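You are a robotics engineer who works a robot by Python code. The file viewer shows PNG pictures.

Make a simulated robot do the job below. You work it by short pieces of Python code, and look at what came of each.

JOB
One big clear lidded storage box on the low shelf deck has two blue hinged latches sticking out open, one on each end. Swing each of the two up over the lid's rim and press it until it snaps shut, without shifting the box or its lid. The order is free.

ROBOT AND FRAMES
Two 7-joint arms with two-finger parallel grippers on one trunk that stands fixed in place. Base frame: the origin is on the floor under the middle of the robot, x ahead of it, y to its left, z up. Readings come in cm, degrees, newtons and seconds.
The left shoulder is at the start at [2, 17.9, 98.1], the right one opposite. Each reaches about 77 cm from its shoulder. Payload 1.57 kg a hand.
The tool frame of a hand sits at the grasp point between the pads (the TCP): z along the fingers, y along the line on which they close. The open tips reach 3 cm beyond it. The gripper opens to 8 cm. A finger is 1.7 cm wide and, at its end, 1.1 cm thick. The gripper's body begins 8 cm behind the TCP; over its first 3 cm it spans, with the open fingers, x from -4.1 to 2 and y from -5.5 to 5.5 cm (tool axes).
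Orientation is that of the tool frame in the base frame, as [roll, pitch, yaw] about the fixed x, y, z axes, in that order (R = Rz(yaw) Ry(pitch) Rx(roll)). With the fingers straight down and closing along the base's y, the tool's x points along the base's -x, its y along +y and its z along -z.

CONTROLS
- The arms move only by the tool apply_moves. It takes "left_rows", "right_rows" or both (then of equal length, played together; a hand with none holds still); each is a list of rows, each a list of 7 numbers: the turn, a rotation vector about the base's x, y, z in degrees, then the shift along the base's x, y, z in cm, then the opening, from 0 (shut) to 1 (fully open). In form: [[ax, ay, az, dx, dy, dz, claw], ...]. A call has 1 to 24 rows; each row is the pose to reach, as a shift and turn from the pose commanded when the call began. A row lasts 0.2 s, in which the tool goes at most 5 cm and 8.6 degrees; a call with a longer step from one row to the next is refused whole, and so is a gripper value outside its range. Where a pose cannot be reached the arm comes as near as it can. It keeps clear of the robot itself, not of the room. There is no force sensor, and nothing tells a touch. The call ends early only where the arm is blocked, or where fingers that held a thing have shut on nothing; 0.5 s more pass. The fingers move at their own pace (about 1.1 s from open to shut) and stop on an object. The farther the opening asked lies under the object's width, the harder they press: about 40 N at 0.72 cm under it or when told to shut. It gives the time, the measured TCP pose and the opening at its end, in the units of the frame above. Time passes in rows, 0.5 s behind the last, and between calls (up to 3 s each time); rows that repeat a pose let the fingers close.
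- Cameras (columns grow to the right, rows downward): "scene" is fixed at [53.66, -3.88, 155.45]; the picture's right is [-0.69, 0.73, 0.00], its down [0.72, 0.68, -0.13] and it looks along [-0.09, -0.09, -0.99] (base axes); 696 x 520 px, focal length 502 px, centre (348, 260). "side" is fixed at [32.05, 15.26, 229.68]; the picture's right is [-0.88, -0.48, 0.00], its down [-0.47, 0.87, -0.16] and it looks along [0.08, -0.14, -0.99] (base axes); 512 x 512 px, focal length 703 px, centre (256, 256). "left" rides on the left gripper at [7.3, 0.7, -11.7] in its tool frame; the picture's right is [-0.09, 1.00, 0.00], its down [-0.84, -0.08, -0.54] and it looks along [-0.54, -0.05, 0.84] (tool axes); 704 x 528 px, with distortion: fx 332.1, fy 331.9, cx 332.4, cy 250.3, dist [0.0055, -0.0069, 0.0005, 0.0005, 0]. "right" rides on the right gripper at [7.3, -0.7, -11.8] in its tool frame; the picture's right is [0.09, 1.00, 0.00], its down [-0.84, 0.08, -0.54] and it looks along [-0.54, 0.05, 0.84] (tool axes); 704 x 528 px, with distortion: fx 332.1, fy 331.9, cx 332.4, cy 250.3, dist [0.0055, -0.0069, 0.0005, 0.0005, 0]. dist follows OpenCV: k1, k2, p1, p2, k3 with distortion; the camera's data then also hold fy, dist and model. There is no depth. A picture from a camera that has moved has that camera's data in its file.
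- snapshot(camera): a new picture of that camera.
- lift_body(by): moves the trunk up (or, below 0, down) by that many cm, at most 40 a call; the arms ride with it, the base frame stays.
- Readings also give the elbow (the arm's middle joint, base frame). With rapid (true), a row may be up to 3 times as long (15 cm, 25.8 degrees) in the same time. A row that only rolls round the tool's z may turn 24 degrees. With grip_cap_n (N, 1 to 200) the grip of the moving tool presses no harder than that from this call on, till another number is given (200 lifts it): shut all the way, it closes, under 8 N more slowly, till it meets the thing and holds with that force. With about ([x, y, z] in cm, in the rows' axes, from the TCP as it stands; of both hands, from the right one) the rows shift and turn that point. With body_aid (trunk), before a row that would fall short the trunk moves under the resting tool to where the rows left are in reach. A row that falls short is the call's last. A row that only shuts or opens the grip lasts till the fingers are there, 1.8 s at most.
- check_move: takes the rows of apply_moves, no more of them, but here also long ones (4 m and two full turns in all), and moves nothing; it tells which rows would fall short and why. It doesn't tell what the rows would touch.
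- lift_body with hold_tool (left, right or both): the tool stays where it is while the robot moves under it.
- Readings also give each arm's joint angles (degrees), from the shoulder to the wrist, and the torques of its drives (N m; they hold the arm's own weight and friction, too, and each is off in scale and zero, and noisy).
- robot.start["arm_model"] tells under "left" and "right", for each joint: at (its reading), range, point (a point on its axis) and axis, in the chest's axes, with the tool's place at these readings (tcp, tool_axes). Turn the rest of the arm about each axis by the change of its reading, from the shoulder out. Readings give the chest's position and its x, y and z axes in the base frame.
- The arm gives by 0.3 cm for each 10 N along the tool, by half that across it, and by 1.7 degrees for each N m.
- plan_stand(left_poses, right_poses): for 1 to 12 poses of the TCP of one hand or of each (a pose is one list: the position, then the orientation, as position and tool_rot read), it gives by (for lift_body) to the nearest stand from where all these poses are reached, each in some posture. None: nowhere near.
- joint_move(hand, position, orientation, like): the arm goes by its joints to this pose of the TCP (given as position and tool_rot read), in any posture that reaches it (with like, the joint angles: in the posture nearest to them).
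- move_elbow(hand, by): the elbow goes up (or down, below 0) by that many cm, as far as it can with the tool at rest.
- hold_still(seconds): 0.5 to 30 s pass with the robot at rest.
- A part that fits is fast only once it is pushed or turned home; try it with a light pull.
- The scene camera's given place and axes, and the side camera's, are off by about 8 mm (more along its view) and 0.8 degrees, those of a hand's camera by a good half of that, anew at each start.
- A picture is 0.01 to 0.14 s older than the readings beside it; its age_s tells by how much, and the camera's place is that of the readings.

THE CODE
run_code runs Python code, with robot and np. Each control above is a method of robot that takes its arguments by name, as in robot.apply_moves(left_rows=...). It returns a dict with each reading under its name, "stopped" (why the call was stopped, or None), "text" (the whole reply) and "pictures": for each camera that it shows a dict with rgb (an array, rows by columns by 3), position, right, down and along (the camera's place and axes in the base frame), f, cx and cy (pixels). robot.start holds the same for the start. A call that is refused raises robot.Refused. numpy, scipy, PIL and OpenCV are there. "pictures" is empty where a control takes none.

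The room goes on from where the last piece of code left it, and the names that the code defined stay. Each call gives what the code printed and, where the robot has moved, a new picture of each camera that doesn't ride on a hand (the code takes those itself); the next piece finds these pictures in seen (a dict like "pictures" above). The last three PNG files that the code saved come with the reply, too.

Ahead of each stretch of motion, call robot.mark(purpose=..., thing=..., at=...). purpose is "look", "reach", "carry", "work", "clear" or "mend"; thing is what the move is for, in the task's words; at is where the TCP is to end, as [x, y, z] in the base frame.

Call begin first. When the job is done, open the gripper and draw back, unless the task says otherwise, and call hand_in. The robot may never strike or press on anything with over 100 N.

Request:
begin()

```text
The code runs in /workdir/runs/start0.
clock: 0.0
left_position: [37.62, 13.82, 84.62]
left_tool_rot: [180.0, 0.0, 180.0]
left_width: 8.0
left_joint angles: [76.8, 40.6, -58.1, 110.4, 88.3, -115.2, 66.7]
left_joint torques: [10.12, -0.79, 6.53, -0.04, 0.1, 0.08, -0.01]
left_elbow: [25.46, 35.1, 94.4]
right_position: [45.47, -28.52, 90.31]
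right_tool_rot: [-180.0, 0.0, 179.9]
right_width: 8.0
right_joint angles: [93.1, 49.4, -67.7, 79.5, -92.6, 114.6, -150.0]
right_joint torques: [13.41, -0.75, 3.95, 0.51, -0.05, -0.01, 0.03]
right_elbow: [23.03, -38.4, 100.17]
trunk travel left (down, up): [-3.4, 53.6]
chest position: [0.01, 0.05, 98.09]
chest axes: [[1.0, -0.0004, 0.0], [0.0004, 1.0, 0.0], [0.0, 0.0, 1.0]]
at 0 s; pictures: scene, side
```

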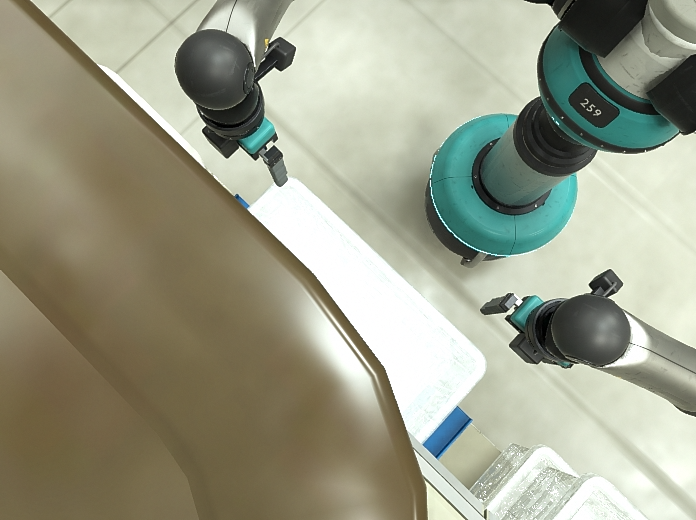

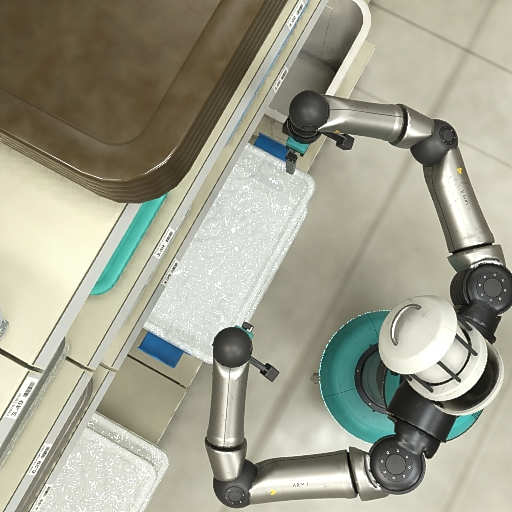

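```python
from PIL import Image
import json
print(robot.start.keys())
print(robot.start['arm_model'])
P={}
for c in ['scene','side','left','right']:
    r=robot.snapshot(camera=c)
    P[c]=r['pictures'][c]
    print(c,{k:v for k,v in P[c].items() if k!='rgb'})
    Image.fromarray(P[c]['rgb']).save(f'{c}0.png')
print(r['text'])
```

```text
dict_keys(['stopped', 'text', 'clock', 'left_position', 'left_tool_rot', 'left_width', 'left_joint angles', 'left_joint torques', 'left_elbow', 'right_position', 'right_tool_rot', 'right_width', 'right_joint angles', 'right_joint torques', 'right_elbow', 'trunk travel left (down, up)', 'chest position', 'chest axes', 'pictures', 'arm_model'])
{'left': {'at': [76.81, 40.57, -58.06, 110.42, 88.33, -115.17, 66.68], 'range': [[-66.0, 170.0], [-23.0, 147.0], [-147.0, 147.0], [2.0, 144.0], [-164.0, 164.0], [-115.0, 115.0], [-172.0, 172.0]], 'point': [[2.0, 11.32, 0.0], [2.0, 17.92, 0.0], [8.46, 23.6, -1.51], [25.4, 35.04, -3.95], [31.1, 28.98, -0.37], [37.65, 13.79, 7.4], [37.65, 13.79, 1.9]], 'axis': [[0.0, -1.0, 0.0], [0.2282, 0.0, 0.9736], [-0.7395, -0.6504, 0.1733], [0.1413, -0.4018, -0.9048], [-0.3587, 0.831, -0.4251], [-0.9182, -0.3962, 0.0003], [0.0004, -0.0001, 1.0]], 'slides': [False, False, False, False, False, False, False], 'tcp': [37.64, 13.79, -13.6], 'tool_axes': [[-1.0, -0.0002, 0.0004], [-0.0002, 1.0, 0.0001], [-0.0004, 0.0001, -1.0]]}, 'right': {'at': [93.08, 49.4, -67.73, 79.52, -92.58, 114.58, -149.98], 'range': [[-66.0, 170.0], [-23.0, 147.0], [-147.0, 147.0], [2.0, 144.0], [-164.0, 164.0], [-115.0, 115.0], [-172.0, 172.0]], 'point': [[2.0, -11.32, 0.0], [2.0, -17.92, 0.0], [7.68, -24.56, 0.31], [22.85, -38.33, 2.2], [31.09, -36.84, 5.65], [45.49, -28.55, 13.25], [45.49, -28.54, 7.75]], 'axis': [[0.0, -1.0, 0.0], [0.0537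, 0.0, -0.9986], [0.6498, -0.7593, 0.0349], [-0.337, -0.2466, 0.9086], [0.7881, 0.4541, 0.4156], [-0.4994, 0.8664, 0.0004], [-0.0005, 0.0001, -1.0]], 'slides': [False, False, False, False, False, False, False], 'tcp': [45.48, -28.54, -7.75], 'tool_axes': [[-1.0, 0.0011, 0.0005], [0.0011, 1.0, 0.0001], [-0.0005, 0.0001, -1.0]]}}
scene {'position': array([ 53.66,  -3.88, 155.45]), 'right': array([-0.6866,  0.727 ,  0.    ]), 'down': array([ 0.7213,  0.6812, -0.1254]), 'along': array([-0.0911, -0.0861, -0.9921]), 'f': 501.6, 'cx': 348.0, 'cy': 260.0, 'age_s': 0.069}
side {'position': array([ 32.05,  15.26, 229.68]), 'right': array([-0.8774, -0.4798,  0.    ]), 'down': array([-0.4737,  0.8662, -0.1593]), 'along': array([ 0.0765, -0.1398, -0.9872]), 'f': 703.4, 'cx': 256.0, 'cy': 256.0, 'age_s': 0.078}
left {'position': array([30.37, 14.37, 96.11]), 'right': array([ 9.190e-02,  9.957e-01, -9.000e-04]), 'down': array([ 0.8379, -0.0768,  0.5404]), 'along': array([ 0.5381, -0.0504, -0.8414]), 'f': 332.1, 'cx': 332.4, 'cy': 250.3, 'fy': 331.9, 'dist': array([ 0.0055, -0.0069,  0.0005,  0.0005,  0.    ]), 'model': 'radial', 'age_s': 0.052}
right {'position': array([ 38.28, -29.21, 102.07]), 'right': array([-8.99e-02,  9.96e-01, -1.00e-04]), 'down': array([0.8371, 0.0756, 0.5418]), 'along': array([ 0.5395,  0.0486, -0.8405]), 'f': 332.1, 'cx': 332.4, 'cy': 250.3, 'fy': 331.9, 'dist': array([ 0.0055, -0.0069,  0.0005,  0.0005,  0.    ]), 'model': 'radial', 'age_s': 0.023}
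taken
at 0 s; pictures: side0.png, left0.png, right0.png
```

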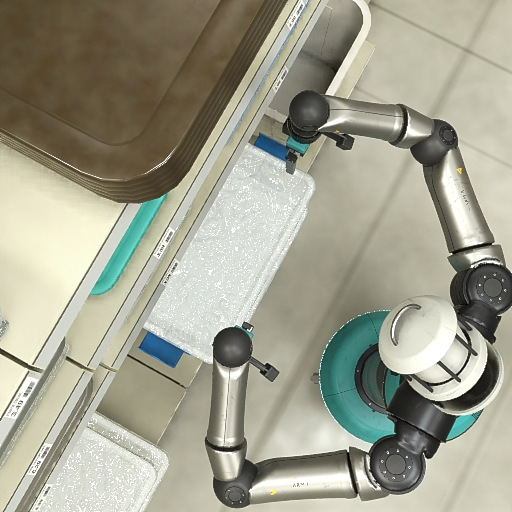

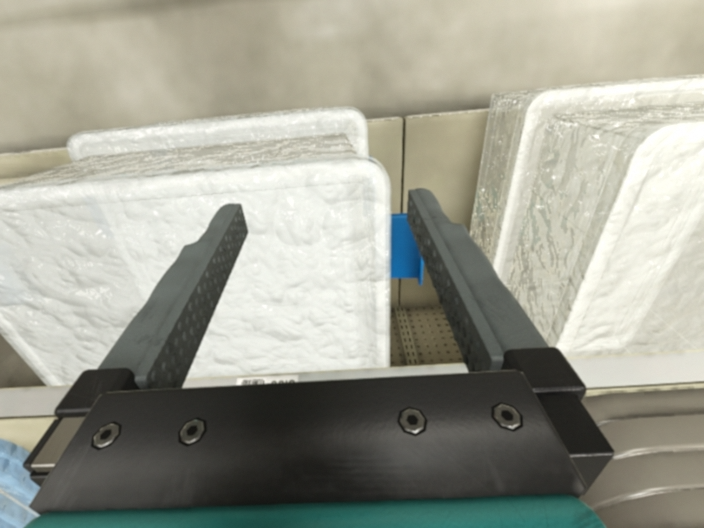

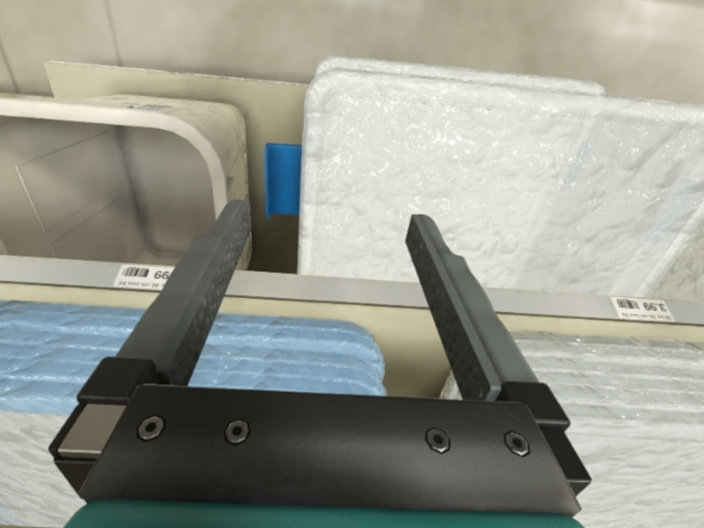

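```python
import cv2
def crop(p,box,s,name,grid=20):
    rgb=p['rgb'] if isinstance(p,dict) else p
    x0,y0,x1,y1=box
    im=cv2.resize(rgb[y0:y1,x0:x1],None,fx=s,fy=s,interpolation=cv2.INTER_CUBIC).copy()
    if grid:
        for x in range((x0//grid+1)*grid,x1,grid):
            X=int((x-x0+.5)*s); cv2.line(im,(X,0),(X,10),(255,0,0),1); cv2.putText(im,str(x),(X-12,22),0,0.4,(255,0,0),1)
        for y in range((y0//grid+1)*grid,y1,grid):
            Y=int((y-y0+.5)*s); cv2.line(im,(0,Y),(10,Y),(255,0,0),1); cv2.putText(im,str(y),(12,Y+4),0,0.4,(255,0,0),1)
    if name: Image.fromarray(im).save(name)
    return im
a=crop(P['left'],(350,180,460,320),6,None)
b=crop(P['right'],(230,110,340,250),6,None)
Image.fromarray(np.hstack([a,b])).save('a.png')
a=crop(P['scene'],(400,380,500,480),7,None)
b=crop(P['scene'],(210,160,310,260),7,None)
Image.fromarray(np.hstack([a,b])).save('b.png')
a=crop(P['side'],(120,310,200,390),9,None)
b=crop(P['side'],(235,115,315,195),9,None)
Image.fromarray(np.hstack([a,b])).save('c.png')
```

```text
at 0 s; pictures: a.png, b.png, c.png
```

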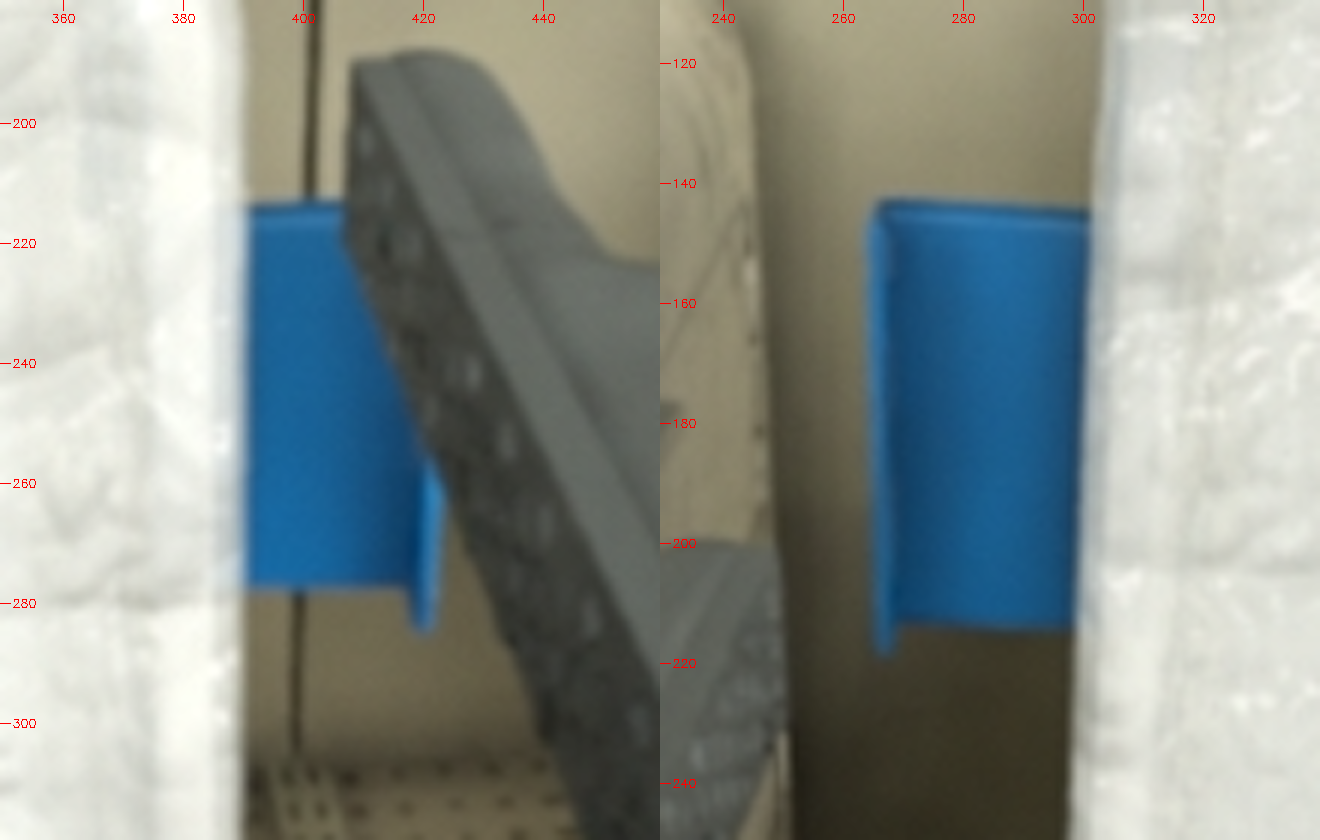

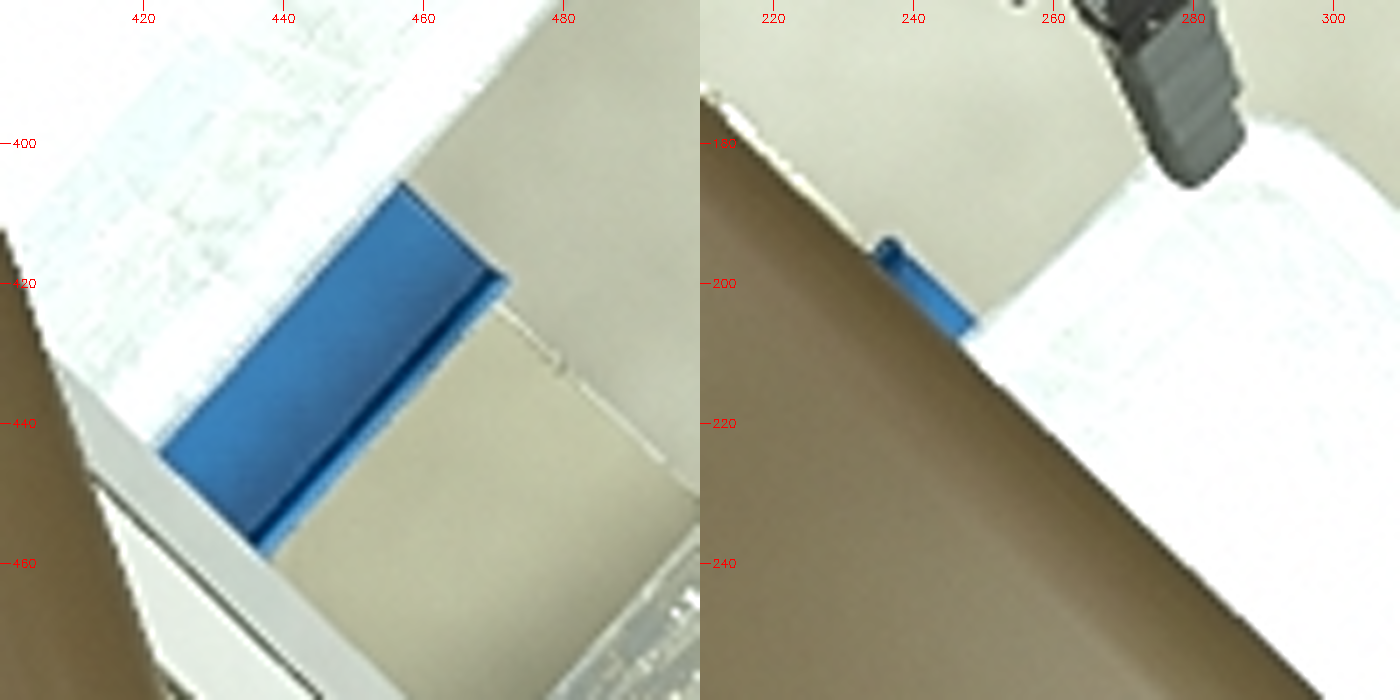

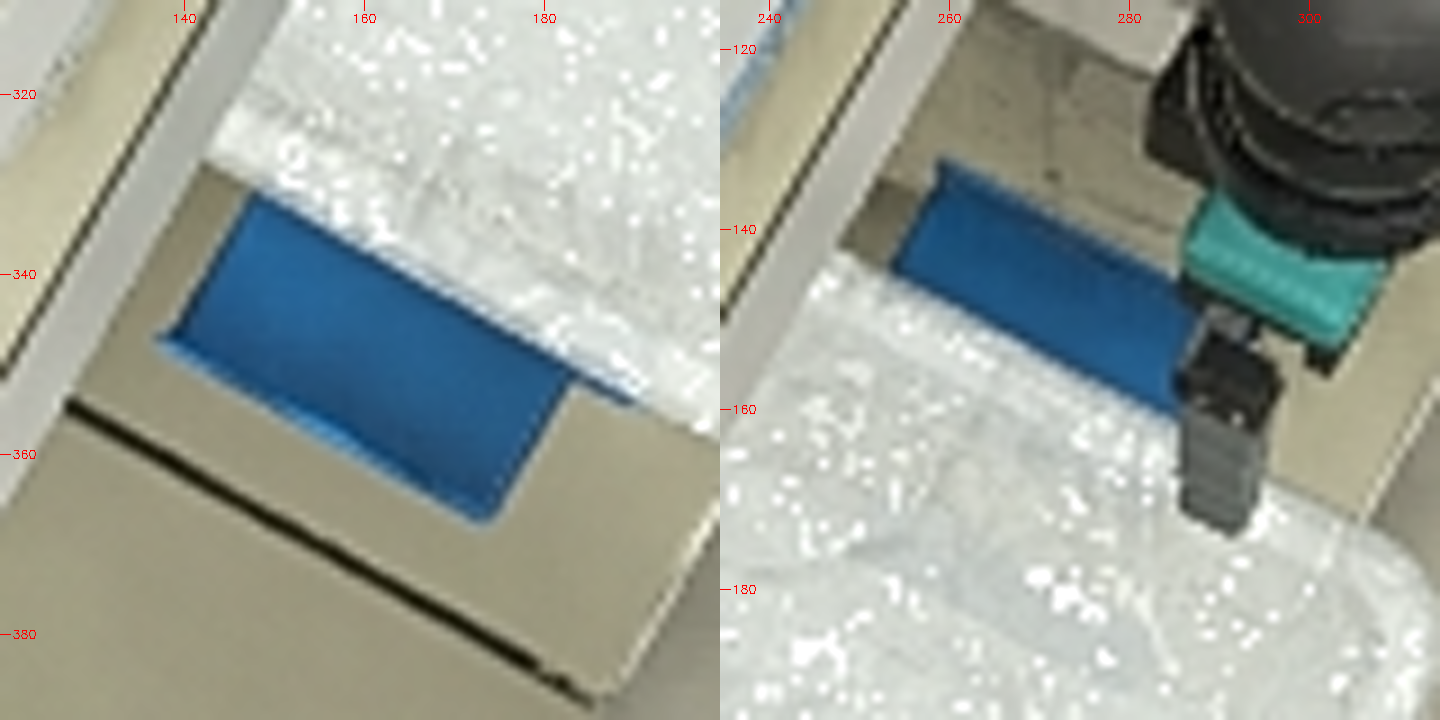

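```python
def ray(p,u,v):
    if 'dist' in p:
        K=np.array([[p['f'],0,p['cx']],[0,p['fy'],p['cy']],[0,0,1]])
        x,y=cv2.undistortPoints(np.array([[[u,v]]],float),K,np.array(p['dist']))[0,0]
    else:
        x=(u-p['cx'])/p['f']; y=(v-p['cy'])/p['f']
    d=np.array(p['along'])+x*np.array(p['right'])+y*np.array(p['down'])
    return np.array(p['position'],float),d/np.linalg.norm(d)
def proj(p,X):
    X=np.atleast_2d(np.array(X,float))-p['position']
    c=np.stack([X@p['right'],X@p['down'],X@p['along']],1)
    if 'dist' in p:
        K=np.array([[p['f'],0,p['cx']],[0,p['fy'],p['cy']],[0,0,1]])
        return cv2.projectPoints(c,np.zeros(3),np.zeros(3),K,np.array(p['dist']))[0][:,0]
    return np.stack([p['cx']+p['f']*c[:,0]/c[:,2],p['cy']+p['f']*c[:,1]/c[:,2]],1)
def tri(obs):
    A=np.zeros((3,3));b=np.zeros(3);R=[]
    for p,u,v in obs:
        o,d=ray(p,u,v);M=np.eye(3)-np.outer(d,d);A+=M;b+=M@o;R.append((o,M))
    X=np.linalg.solve(A,b)
    return X.round(2),[round(float(np.linalg.norm(M@(X-o))),2) for o,M in R]
def onz(p,u,v,z):
    o,d=ray(p,u,v);return (o+d*(z-o[2])/d[2]).round(2)
def onax(p,u,v,ax,z):
    o,d=ray(p,u,v);return (o+d*(z-o[ax])/d[ax]).round(2)
L,R_,S,D=P['left'],P['right'],P['scene'],P['side']
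print('L far lip top',tri([(L,420,284.5),(D,137,347.5)]))
print('L near lip top',tri([(S,472,419.5),(D,173,367.5)]))
print('R far lip top',tri([(R_,266.5,219),(D,259,132)]))
print('R near lip top',tri([(R_,265.5,147),(S,236,194)]))
for z in [45,50,55,58,60,62,65]:
    print(z,onz(L,420,284.5,z),onz(D,137,347.5,z),'|',onz(S,472,419.5,z),onz(D,173,367.5,z),'|',onz(R_,266.5,219,z),onz(D,259,132,z),'|',onz(R_,265.5,147,z),onz(S,236,194,z))
crop(L,(0,60,704,440),2,'a.png',50)
crop(R_,(0,30,704,410),2,'b.png',50)
crop(D,(0,0,400,512),2.5,'c.png',50)
```

```text
L far lip top (array([59.56, 23.96, 60.59]), [0.38, 0.38])
L near lip top (array([50.21, 24.64, 59.56]), [0.6, 0.6])
R far lip top (array([ 59.24, -36.  ,  62.95]), [0.06, 0.06])
R near lip top (array([ 50.44, -36.48,  61.02]), [0.13, 0.13])
45 [72.54 27.64 45.  ] [61.97 25.16 45.  ] | [50.29 29.32 45.  ] [51.19 25.13 45.  ] | [ 68.9  -39.21  45.  ] [ 62.14 -41.46  45.  ] | [ 55.08 -39.14  45.  ] [ 49.96 -42.15  45.  ]
50 [68.42 26.34 50.  ] [61.16 24.9  50.  ] | [50.44 27.82 50.  ] [50.67 24.87 50.  ] | [ 66.22 -38.33  50.  ] [ 61.32 -39.92  50.  ] | [ 53.61 -38.27  50.  ] [ 50.13 -40.42  50.  ]
55 [64.29 25.04 55.  ] [60.35 24.63 55.  ] | [50.6  26.32 55.  ] [50.16 24.6  55.  ] | [ 63.54 -37.46  55.  ] [ 60.51 -38.38  55.  ] | [ 52.14 -37.4   55.  ] [ 50.29 -38.69  55.  ]
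58 [61.82 24.27 58.  ] [59.87 24.47 58.  ] | [50.69 25.42 58.  ] [49.85 24.44 58.  ] | [ 61.93 -36.93  58.  ] [ 60.02 -37.46  58.  ] | [ 51.25 -36.88  58.  ] [ 50.39 -37.65  58.  ]
60 [60.17 23.75 60.  ] [59.54 24.36 60.  ] | [50.75 24.81 60.  ] [49.64 24.33 60.  ] | [ 60.85 -36.58  60.  ] [ 59.7  -36.85  60.  ] | [ 50.66 -36.53  60.  ] [ 50.46 -36.95  60.  ]
62 [58.51 23.23 62.  ] [59.22 24.25 62.  ] | [50.81 24.21 62.  ] [49.43 24.22 62.  ] | [ 59.78 -36.23  62.  ] [ 59.37 -36.23  62.  ] | [ 50.08 -36.18  62.  ] [ 50.53 -36.26  62.  ]
65 [56.04 22.45 65.  ] [58.73 24.09 65.  ] | [50.9  23.31 65.  ] [49.12 24.06 65.  ] | [ 58.17 -35.7   65.  ] [ 58.88 -35.31  65.  ] | [ 49.19 -35.66  65.  ] [ 50.63 -35.22  65.  ]
at 0 s; pictures: a.png, b.png, c.png
```

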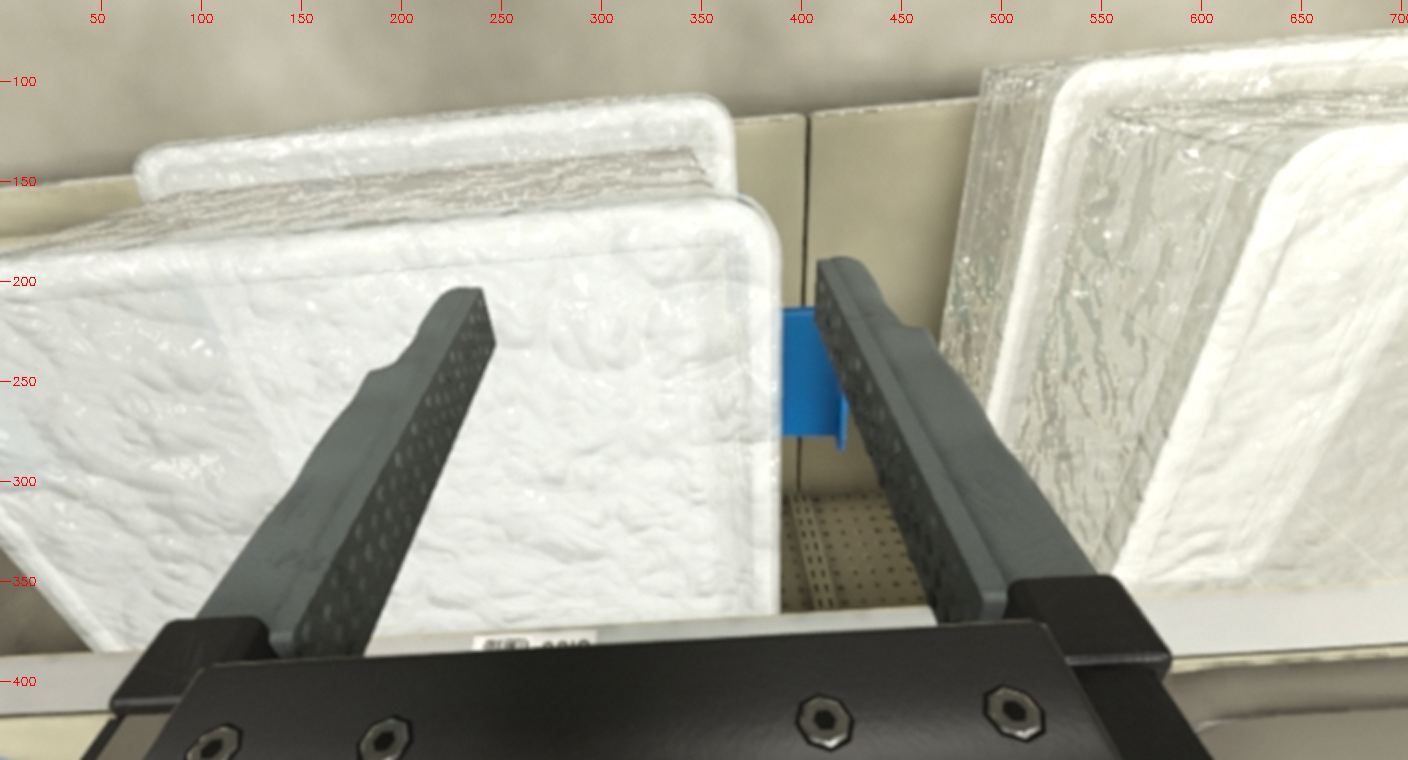

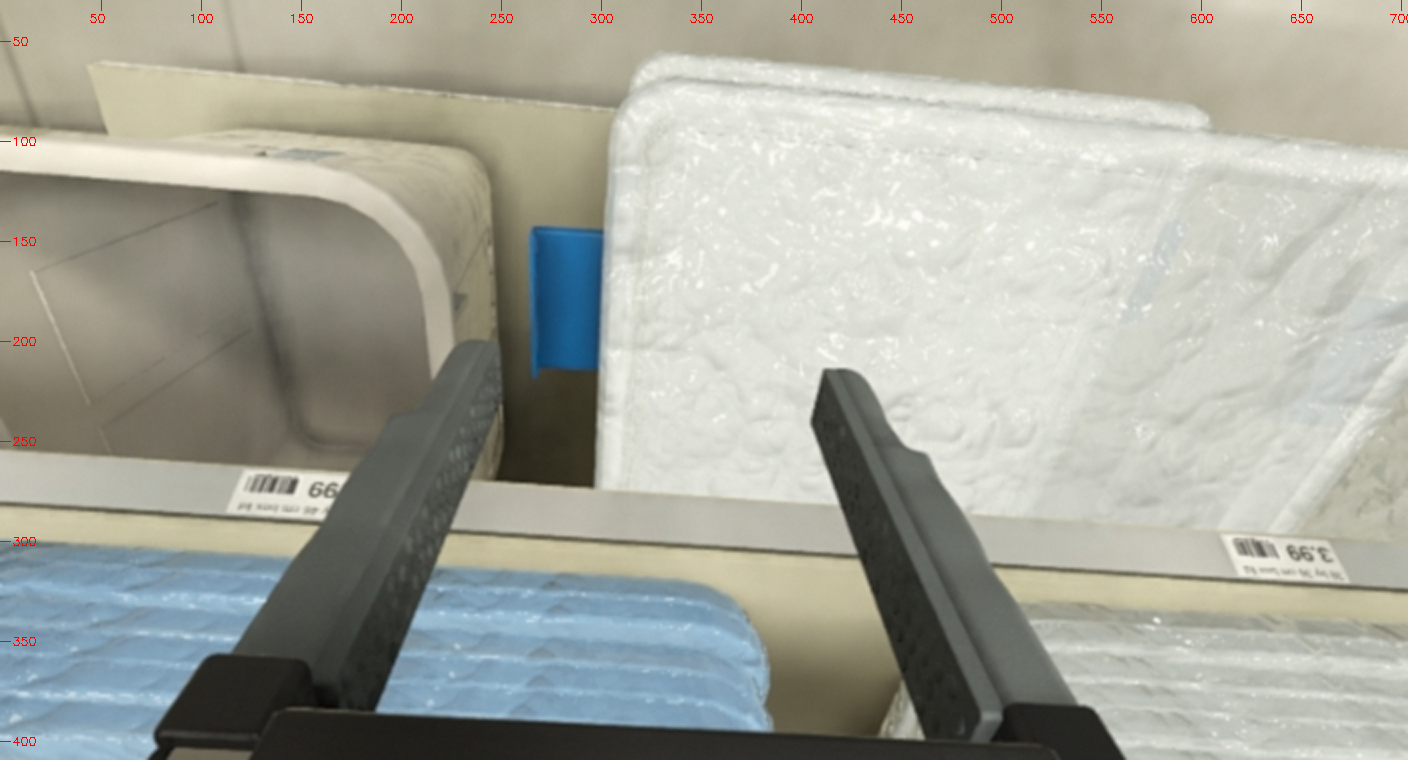

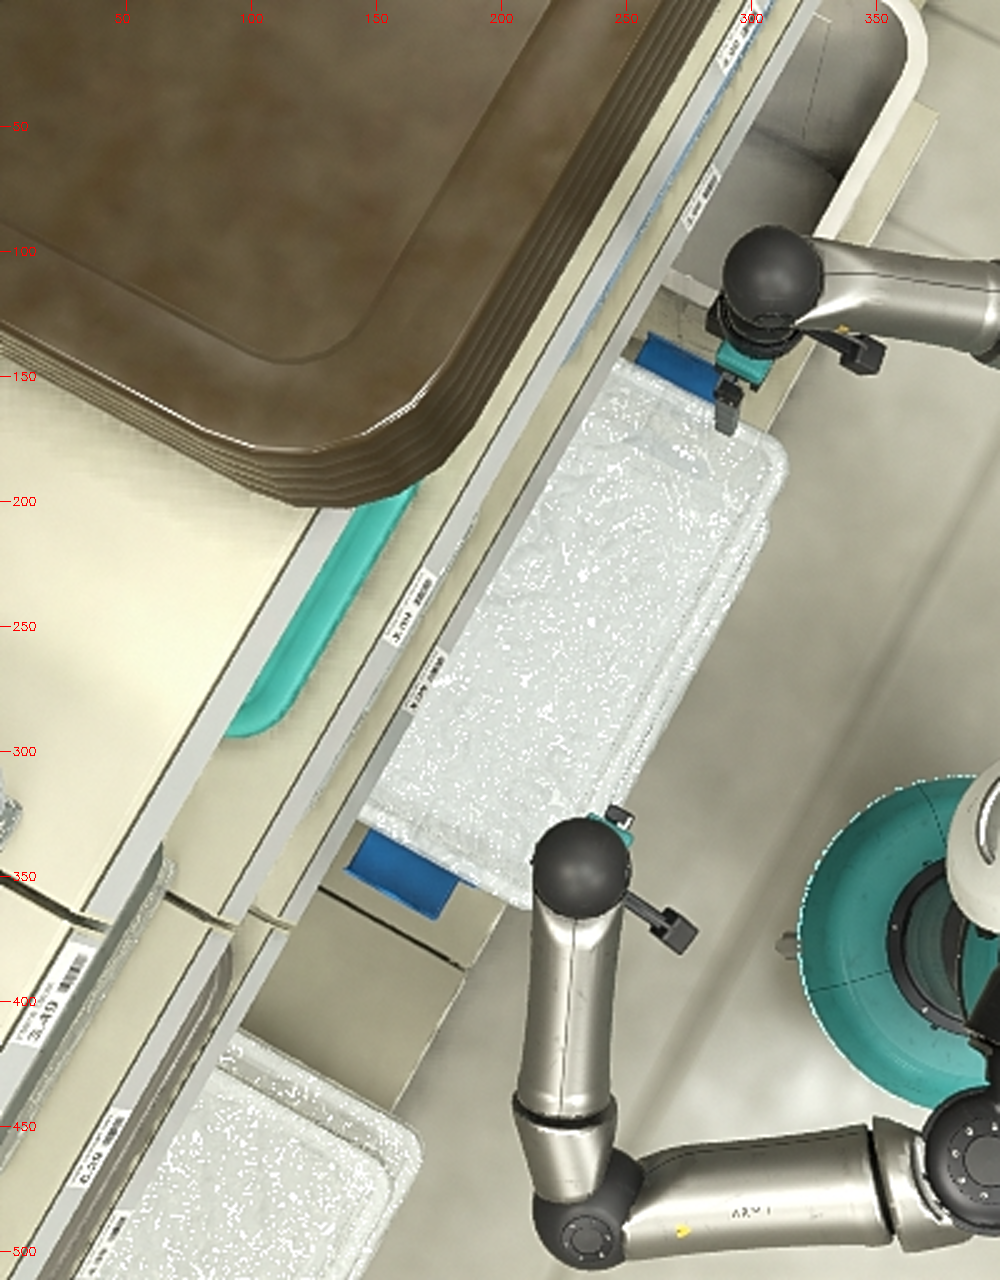

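```python
a=crop(D,(145,245,205,305),10,None,10)
b=crop(D,(250,50,310,110),10,None,10)
c=crop(D,(345,20,405,80),10,None,10)
Image.fromarray(np.hstack([a,b,c])).save('a.png')
a=crop(R_,(595,280,695,340),8,None,10)
b=crop(R_,(100,245,200,305),8,None,10)
c=crop(L,(220,350,320,410),8,None,10)
d=crop(L,(350,90,450,150),8,None,10)
Image.fromarray(np.vstack([np.hstack([a,b]),np.hstack([c,d])])).save('b.png')
crop(S,(380,260,696,520),4,'c.png',20)
```

```text
at 0 s; pictures: a.png, b.png, c.png
```

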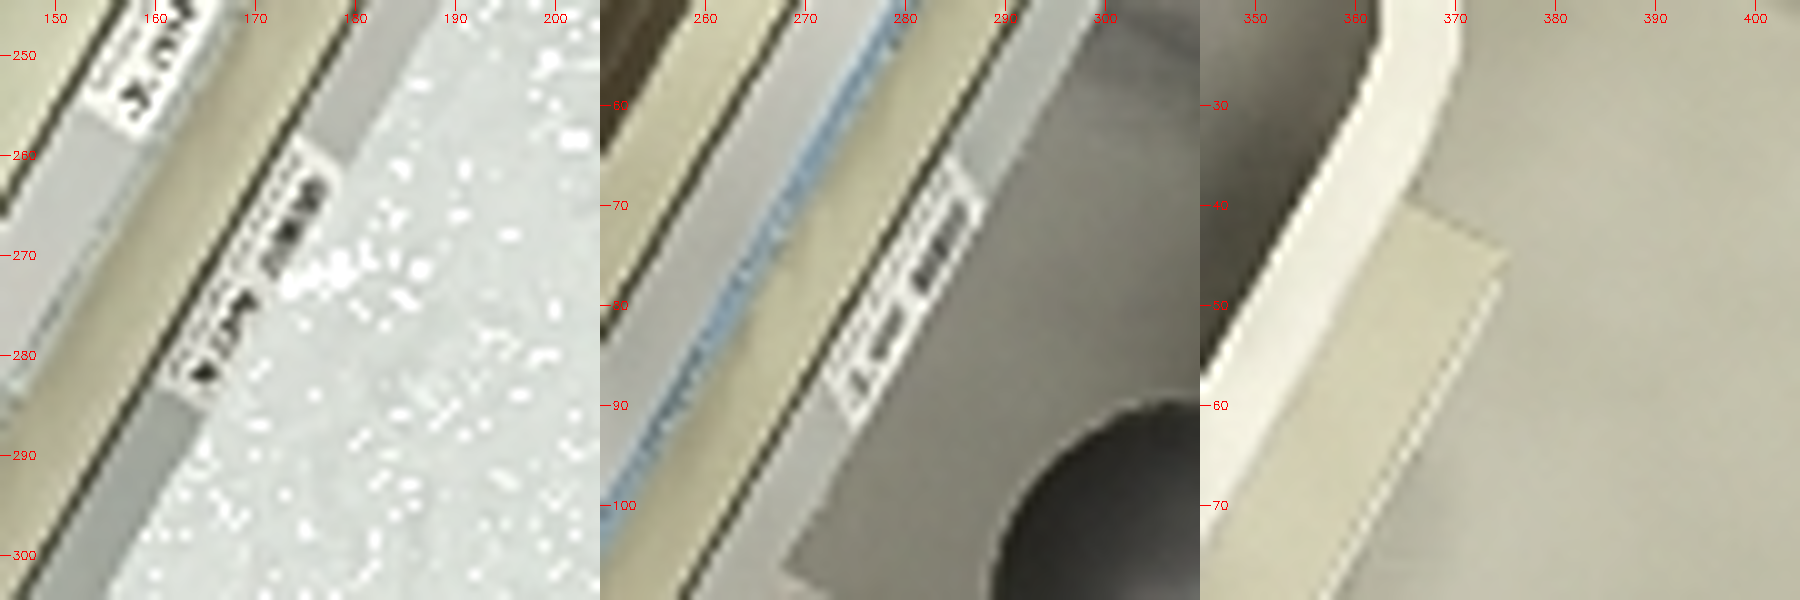

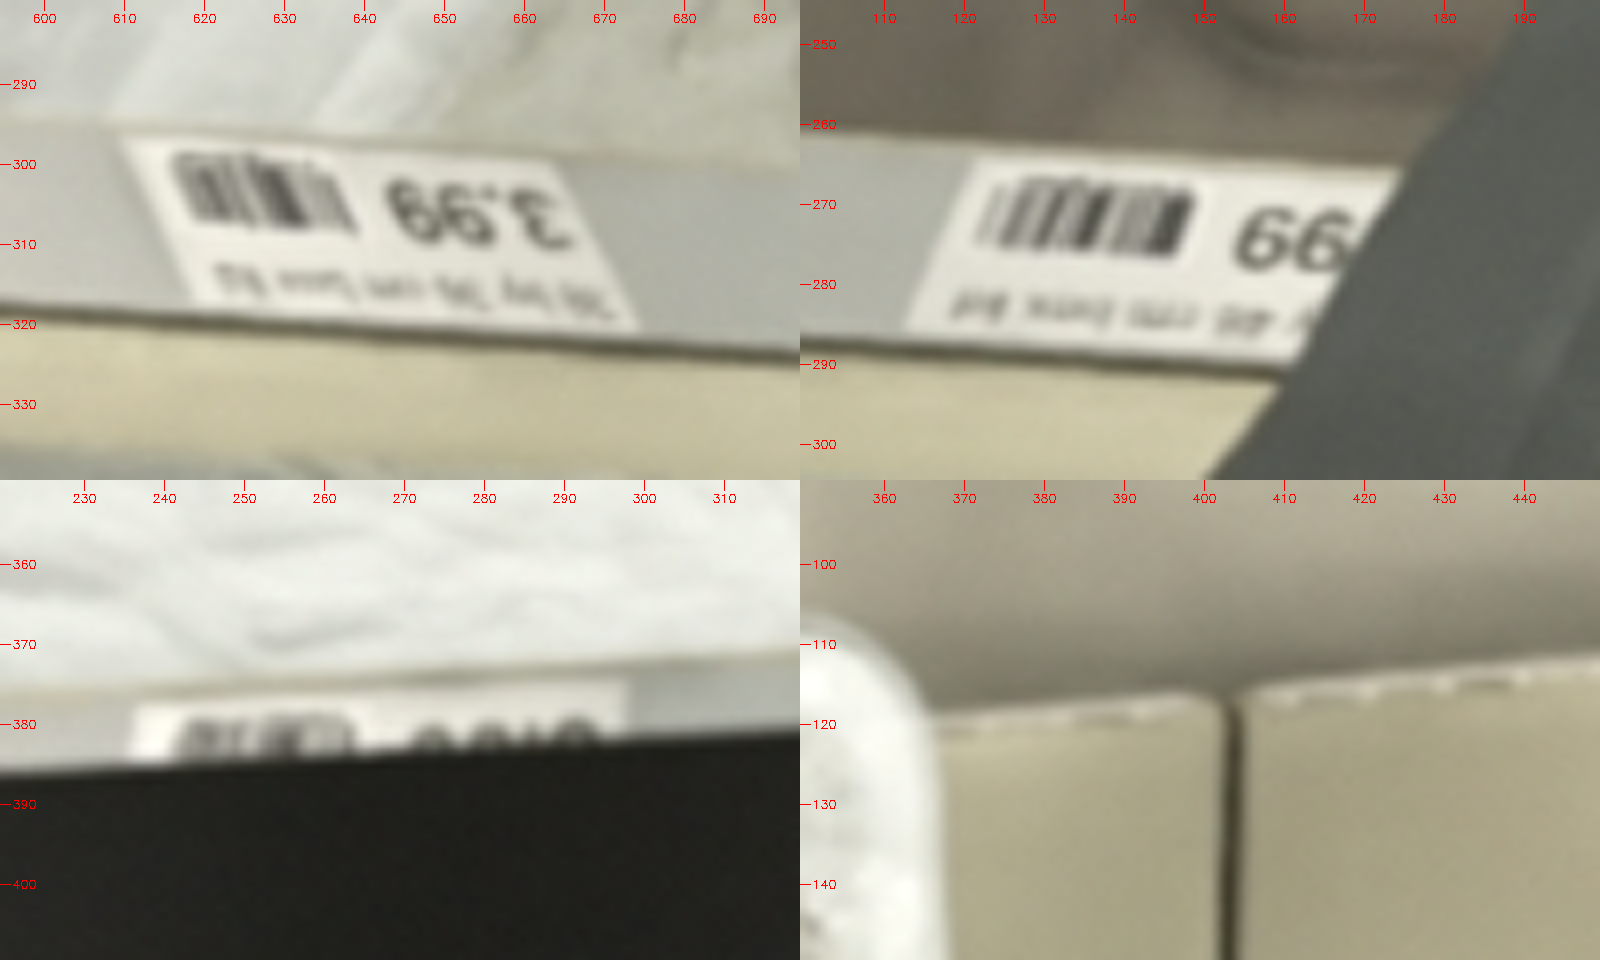

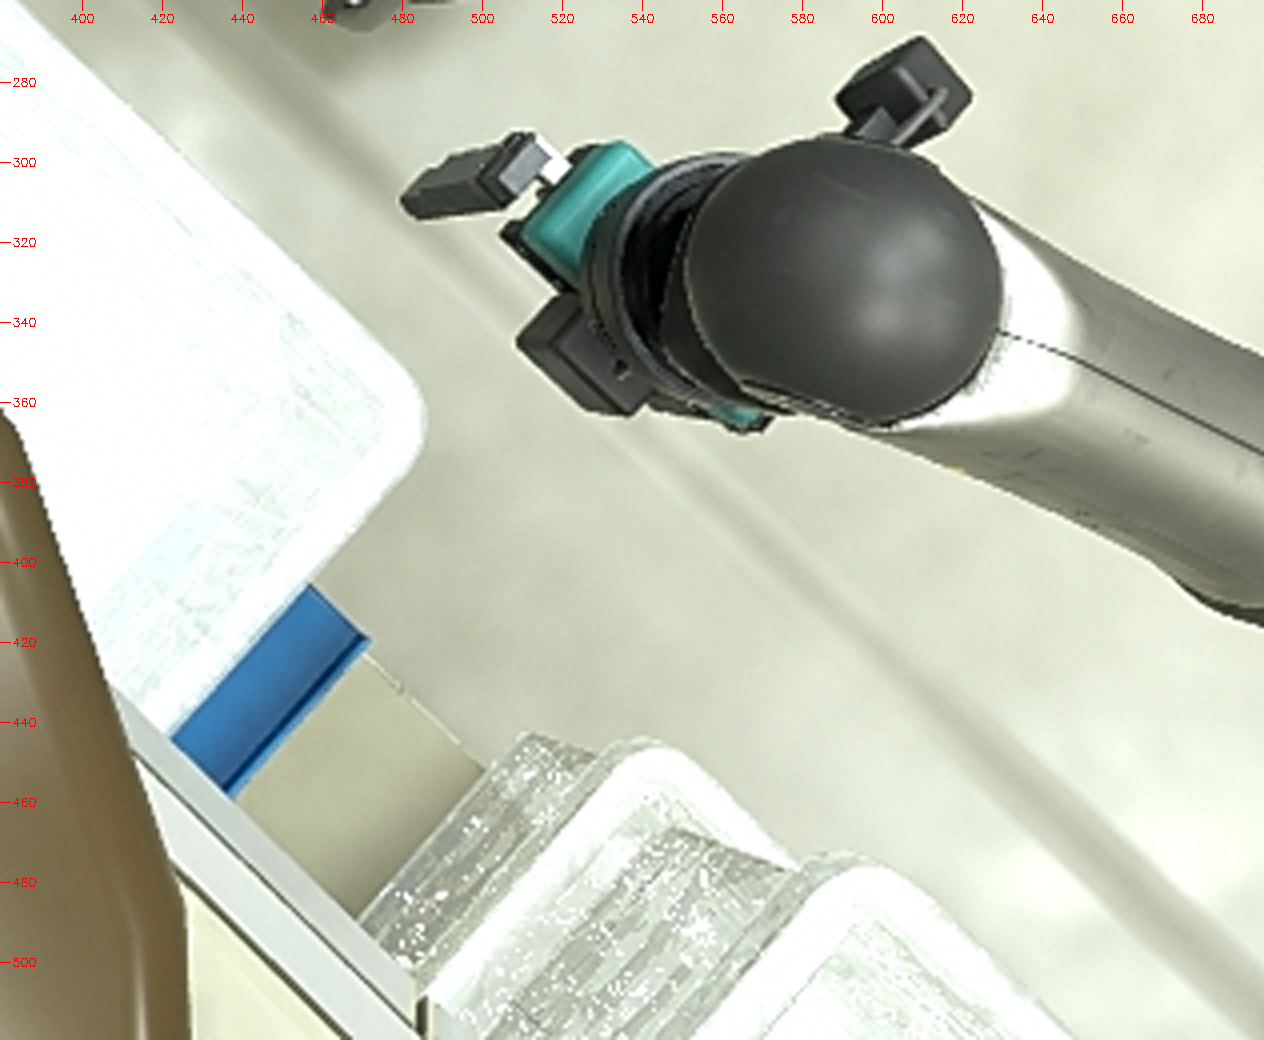

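```python
from scipy.optimize import least_squares
from scipy.spatial.transform import Rotation as Rot
views={'L':('left',L),'R':('right',R_),'S':('scene',S),'D':('side',D)}
obs={
'Lfar':[('L',420,284.5),('D',137,347.5)],
'Lnear':[('S',472,419.5),('D',173,367.5)],
'Rfar':[('R',266.5,219),('D',259,132)],
'Rnear':[('R',265.5,147),('S',235,194.5)],
'tagBR':[('R',609.5,296.5),('L',236.5,377.8),('D',179,261.7)],
'tagBL':[('R',663.3,299.7),('L',298,374.8),('D',165.3,286)],
'tagTR':[('R',619,318),('D',174.2,258)],
'tagTL':[('R',674.8,321.3),('D',160.3,282.8)],
'tag2BR':[('R',121.5,264),('D',288.6,69.8)],
'tag2TR':[('R',112.3,286.5),('D',284.8,64.5)],
'deckcorner':[('R',44,61),('D',375.7,45)],
'seam':[('L',403.5,116.5),('D',186.5,387.5)],
'lidNL':[('L',383,165),('S',486,366)],
'lidNR':[('R',315,76),('S',292,177),('D',314,180)],
}
def corr(p,c):
    q=dict(p);B=np.stack([p['right'],p['down'],p['along']],1)
    B2=B@Rot.from_rotvec(np.radians(c[:3])).as_matrix()
    q['right'],q['down'],q['along']=B2.T;q['position']=np.array(p['position'])+B@c[3:]
    return q
cams=['left','right','scene','side']
def BA(obs,extra=None,sig=0.8):
    names=list(obs)
    X0=[tri([(views[v][1],a,b) for v,a,b in obs[n]])[0] for n in names]
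    x0=np.concatenate([np.zeros(24),np.ravel(X0)])
    sg=np.array([[.3,.3,.3,.3,.3,.4]]*2+[[.5,.5,.5,.5,.5,.9]]*2)
    def f(x):
        C=x[:24].reshape(4,6);X=dict(zip(names,x[24:].reshape(-1,3)))
        V={k:corr(p,C[cams.index(c)]) for k,(c,p) in views.items()}
        r=[(C/sg).ravel()]
        for n in names:
            for v,a,b in obs[n]:
                r.append((proj(V[v],X[n])[0]-[a,b])/(sig*(4 if n.startswith('lid') else 1)))
        if extra: r.append(np.array(extra(X,V)))
        return np.concatenate(r)
    s=least_squares(f,x0)
    C=s.x[:24].reshape(4,6);X=dict(zip(names,s.x[24:].reshape(-1,3)))
    sd=np.sqrt(np.diag(np.linalg.inv(s.jac.T@s.jac)))[24:].reshape(-1,3)
    print('cost',s.cost);print(C.round(2))
    for n,e in zip(names,sd): print(n,X[n].round(2),e.round(2))
    return C,X,{k:corr(p,C[cams.index(c)]) for k,(c,p) in views.items()}
def extra(X,V):
    return [(X['Lfar'][2]-X['Lnear'][2])/.1,(X['Rfar'][2]-X['Rnear'][2])/.1,(X['Lfar'][2]-X['Rfar'][2])/.7,
     (X['tagBR'][2]-X['tagBL'][2])/.05,(X['tagBR'][2]-X['tag2BR'][2])/.05,(X['tagTR'][2]-X['tag2TR'][2])/.05,(X['seam'][2]-X['deckcorner'][2])/.2]
C,X,V=BA(obs,extra)
```

```text
cost 7.270260680490357
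[[-0.26  0.14 -0.13  0.32  0.17  0.15]
 [-0.06  0.06  0.1  -0.2  -0.2  -0.39]
 [ 0.27  0.15 -0.25  0.06 -0.17  0.73]
 [ 0.06 -0.02 -0.16 -0.22 -0.26  0.37]]
Lfar [59.71 23.93 61.1 ] [0.41 0.34 0.53]
Lnear [49.9  24.01 61.1 ] [0.37 0.36 0.54]
Rfar [ 60.   -36.59  61.21] [0.4  0.34 0.62]
Rnear [ 50.06 -36.55  61.21] [0.34 0.33 0.62]
tagBR [58.78  2.44 74.91] [0.31 0.26 0.34]
tagBL [58.79  8.67 74.9 ] [0.32 0.27 0.34]
tagTR [59.79  2.41 77.18] [0.33 0.29 0.36]
tagTL [59.77  8.65 77.13] [0.33 0.31 0.36]
tag2BR [ 59.03 -48.84  74.9 ] [0.36 0.39 0.34]
tag2TR [ 60.06 -48.76  77.18] [0.38 0.39 0.36]
deckcorner [ 48.6  -95.66  13.66] [0.55 1.21 1.78]
seam [48.14 29.78 13.66] [0.5  0.48 1.79]
lidNL [41.53 18.6  64.74] [0.52 0.44 1.49]
lidNR [ 41.32 -30.66  65.46] [0.39 0.43 1.88]
at 0 s; pictures: none, as the robot has not moved
```

```python
l,r_,s,d=V['L'],V['R'],V['S'],V['D']
for z in [60,62,63,64,65]:
    print(z,'left edge',onz(l,389.5,245,z),onz(s,439,424,z),onz(d,165,340.5,z),'| right edge',onz(r_,300,180,z),onz(s,262,195,z),onz(d,268,152.5,z))
for z in [60,62,63,64,65]:
    print(z,'front edge',onz(l,200,172,z),onz(r_,500,86,z),onz(s,420,293,z),onz(d,281,255,z))
print('plate far',onax(l,417,277,0,59.8),onax(l,391,277.3,0,59.8),onax(r_,269,213.3,0,60),onax(r_,298,214.5,0,60))
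print('plate near',onax(l,391,213.3,0,50),onax(l,391,216.5,0,50),onax(l,406,212.7,0,50),onax(r_,266,142.6,0,50),onax(r_,300,144.3,0,50),onax(r_,300,147.5,0,50))
print('hinge?',onz(d,190,354.5,60),onz(d,184,352,60))
for z in [45,50,55,60,65]:
    print(z,'bin rim',onz(r_,224,190,z),onz(d,275,123,z),onz(r_,50,97,z),onz(d,345,58,z),onz(s,180,133,z),'| Lbox',onz(l,592,265,z),onz(s,565,505,z),onz(d,120,448,z),onz(l,700,122,z),onz(s,630,497,z))
```

```text
60 left edge [53.77 19.94 60.  ] [54.64 20.52 60.  ] [54.85 19.43 60.  ] | right edge [ 54.38 -32.23  60.  ] [ 46.52 -33.18  60.  ] [ 55.66 -33.42  60.  ]
62 left edge [52.49 19.65 62.  ] [54.62 20.   62.  ] [54.59 19.38 62.  ] | right edge [ 53.6 -32.1  62. ] [ 46.66 -32.57  62.  ] [ 55.39 -32.85  62.  ]
63 left edge [51.84 19.51 63.  ] [54.61 19.74 63.  ] [54.45 19.35 63.  ] | right edge [ 53.21 -32.03  63.  ] [ 46.74 -32.26  63.  ] [ 55.25 -32.56  63.  ]
64 left edge [51.2  19.36 64.  ] [54.59 19.48 64.  ] [54.32 19.33 64.  ] | right edge [ 52.82 -31.97  64.  ] [ 46.81 -31.95  64.  ] [ 55.11 -32.27  64.  ]
65 left edge [50.56 19.21 65.  ] [54.58 19.22 65.  ] [54.19 19.3  65.  ] | right edge [ 52.43 -31.9   65.  ] [ 46.88 -31.64  65.  ] [ 54.98 -31.99  65.  ]
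60 front edge [42.16 -1.29 60.  ] [41.03 -9.77 60.  ] [39.39  1.82 60.  ] [ 40.43 -12.17  60.  ]
62 front edge [41.52 -0.41 62.  ] [ 40.88 -10.7   62.  ] [39.69  1.69 62.  ] [ 40.34 -11.85  62.  ]
63 front edge [4.12e+01 4.00e-02 6.30e+01] [ 40.81 -11.16  63.  ] [39.84  1.63 63.  ] [ 40.29 -11.69  63.  ]
64 front edge [40.88  0.48 64.  ] [ 40.73 -11.63  64.  ] [39.99  1.57 64.  ] [ 40.24 -11.53  64.  ]
65 front edge [40.56  0.92 65.  ] [ 40.66 -12.09  65.  ] [40.13  1.51 65.  ] [ 40.19 -11.37  65.  ]
plate far [59.8  23.87 59.34] [59.8  20.32 59.01] [ 60.   -36.51  59.42] [ 60.   -32.39  59.08]
plate near [50.   20.32 58.54] [50.  20.2 59.4] [50.   22.16 58.7 ] [ 50.   -36.75  59.44] [ 50.   -32.49  58.83] [ 50.   -32.37  60.26]
hinge? [47.97 19.43 60.  ] [49.51 19.6  60.  ]
45 bin rim [ 63.37 -47.06  45.  ] [ 60.07 -46.    45.  ] [ 49.89 -73.15  45.  ] [ 52.05 -72.    45.  ] [ 48.04 -61.56  45.  ] | Lbox [71.22 60.12 45.  ] [48.84 54.31 45.  ] [53.27 48.85 45.  ] [45.96 67.54 45.  ] [38.31 63.11 45.  ]
50 bin rim [ 61.15 -45.52  50.  ] [ 59.32 -44.34  50.  ] [ 48.85 -69.34  50.  ] [ 51.52 -69.63  50.  ] [ 48.28 -58.94  50.  ] | Lbox [67.25 55.67 50.  ] [49.05 51.65 50.  ] [52.71 47.94 50.  ] [44.45 62.36 50.  ] [39.   60.05 50.  ]
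55 bin rim [ 58.93 -43.98  55.  ] [ 58.57 -42.69  55.  ] [ 47.8  -65.52  55.  ] [ 50.98 -67.27  55.  ] [ 48.53 -56.31  55.  ] | Lbox [63.27 51.22 55.  ] [49.26 49.   55.  ] [52.14 47.02 55.  ] [42.95 57.18 55.  ] [39.69 56.99 55.  ]
60 bin rim [ 56.71 -42.45  60.  ] [ 57.82 -41.03  60.  ] [ 46.76 -61.71  60.  ] [ 50.45 -64.91  60.  ] [ 48.78 -53.69  60.  ] | Lbox [59.3  46.77 60.  ] [49.47 46.34 60.  ] [51.57 46.11 60.  ] [41.45 52.01 60.  ] [40.37 53.93 60.  ]
65 bin rim [ 54.49 -40.91  65.  ] [ 57.07 -39.37  65.  ] [ 45.71 -57.89  65.  ] [ 49.92 -62.55  65.  ] [ 49.02 -51.07  65.  ] | Lbox [55.32 42.32 65.  ] [49.68 43.68 65.  ] [51.01 45.19 65.  ] [39.95 46.83 65.  ] [41.06 50.88 65.  ]
at 0 s; pictures: none, as the robot has not moved
```

```python
crop(D,(240,0,400,150),7,'a.png',10)
crop(R_,(0,60,300,280),4,'b.png',20)
crop(S,(70,20,310,220),5,'c.png',20)
for z in [45,50,55,60,65]:
    print(z,'side edge',onz(r_,224,190,z),onz(d,272,118,z),'front',onz(r_,50,97,z),onz(d,355,57,z),onz(s,160,113,z))
```

```text
45 side edge [ 63.37 -47.06  45.  ] [ 61.48 -46.86  45.  ] front [ 49.89 -73.15  45.  ] [ 49.75 -73.6   45.  ] [ 47.88 -68.32  45.  ]
50 side edge [ 61.15 -45.52  50.  ] [ 60.69 -45.18  50.  ] front [ 48.85 -69.34  50.  ] [ 49.28 -71.19  50.  ] [ 48.13 -65.39  50.  ]
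55 side edge [ 58.93 -43.98  55.  ] [ 59.9 -43.5  55. ] front [ 47.8  -65.52  55.  ] [ 48.81 -68.79  55.  ] [ 48.39 -62.46  55.  ]
60 side edge [ 56.71 -42.45  60.  ] [ 59.11 -41.82  60.  ] front [ 46.76 -61.71  60.  ] [ 48.34 -66.38  60.  ] [ 48.64 -59.53  60.  ]
65 side edge [ 54.49 -40.91  65.  ] [ 58.32 -40.14  65.  ] front [ 45.71 -57.89  65.  ] [ 47.87 -63.98  65.  ] [ 48.89 -56.6   65.  ]
at 0 s; pictures: a.png, b.png, c.png
```

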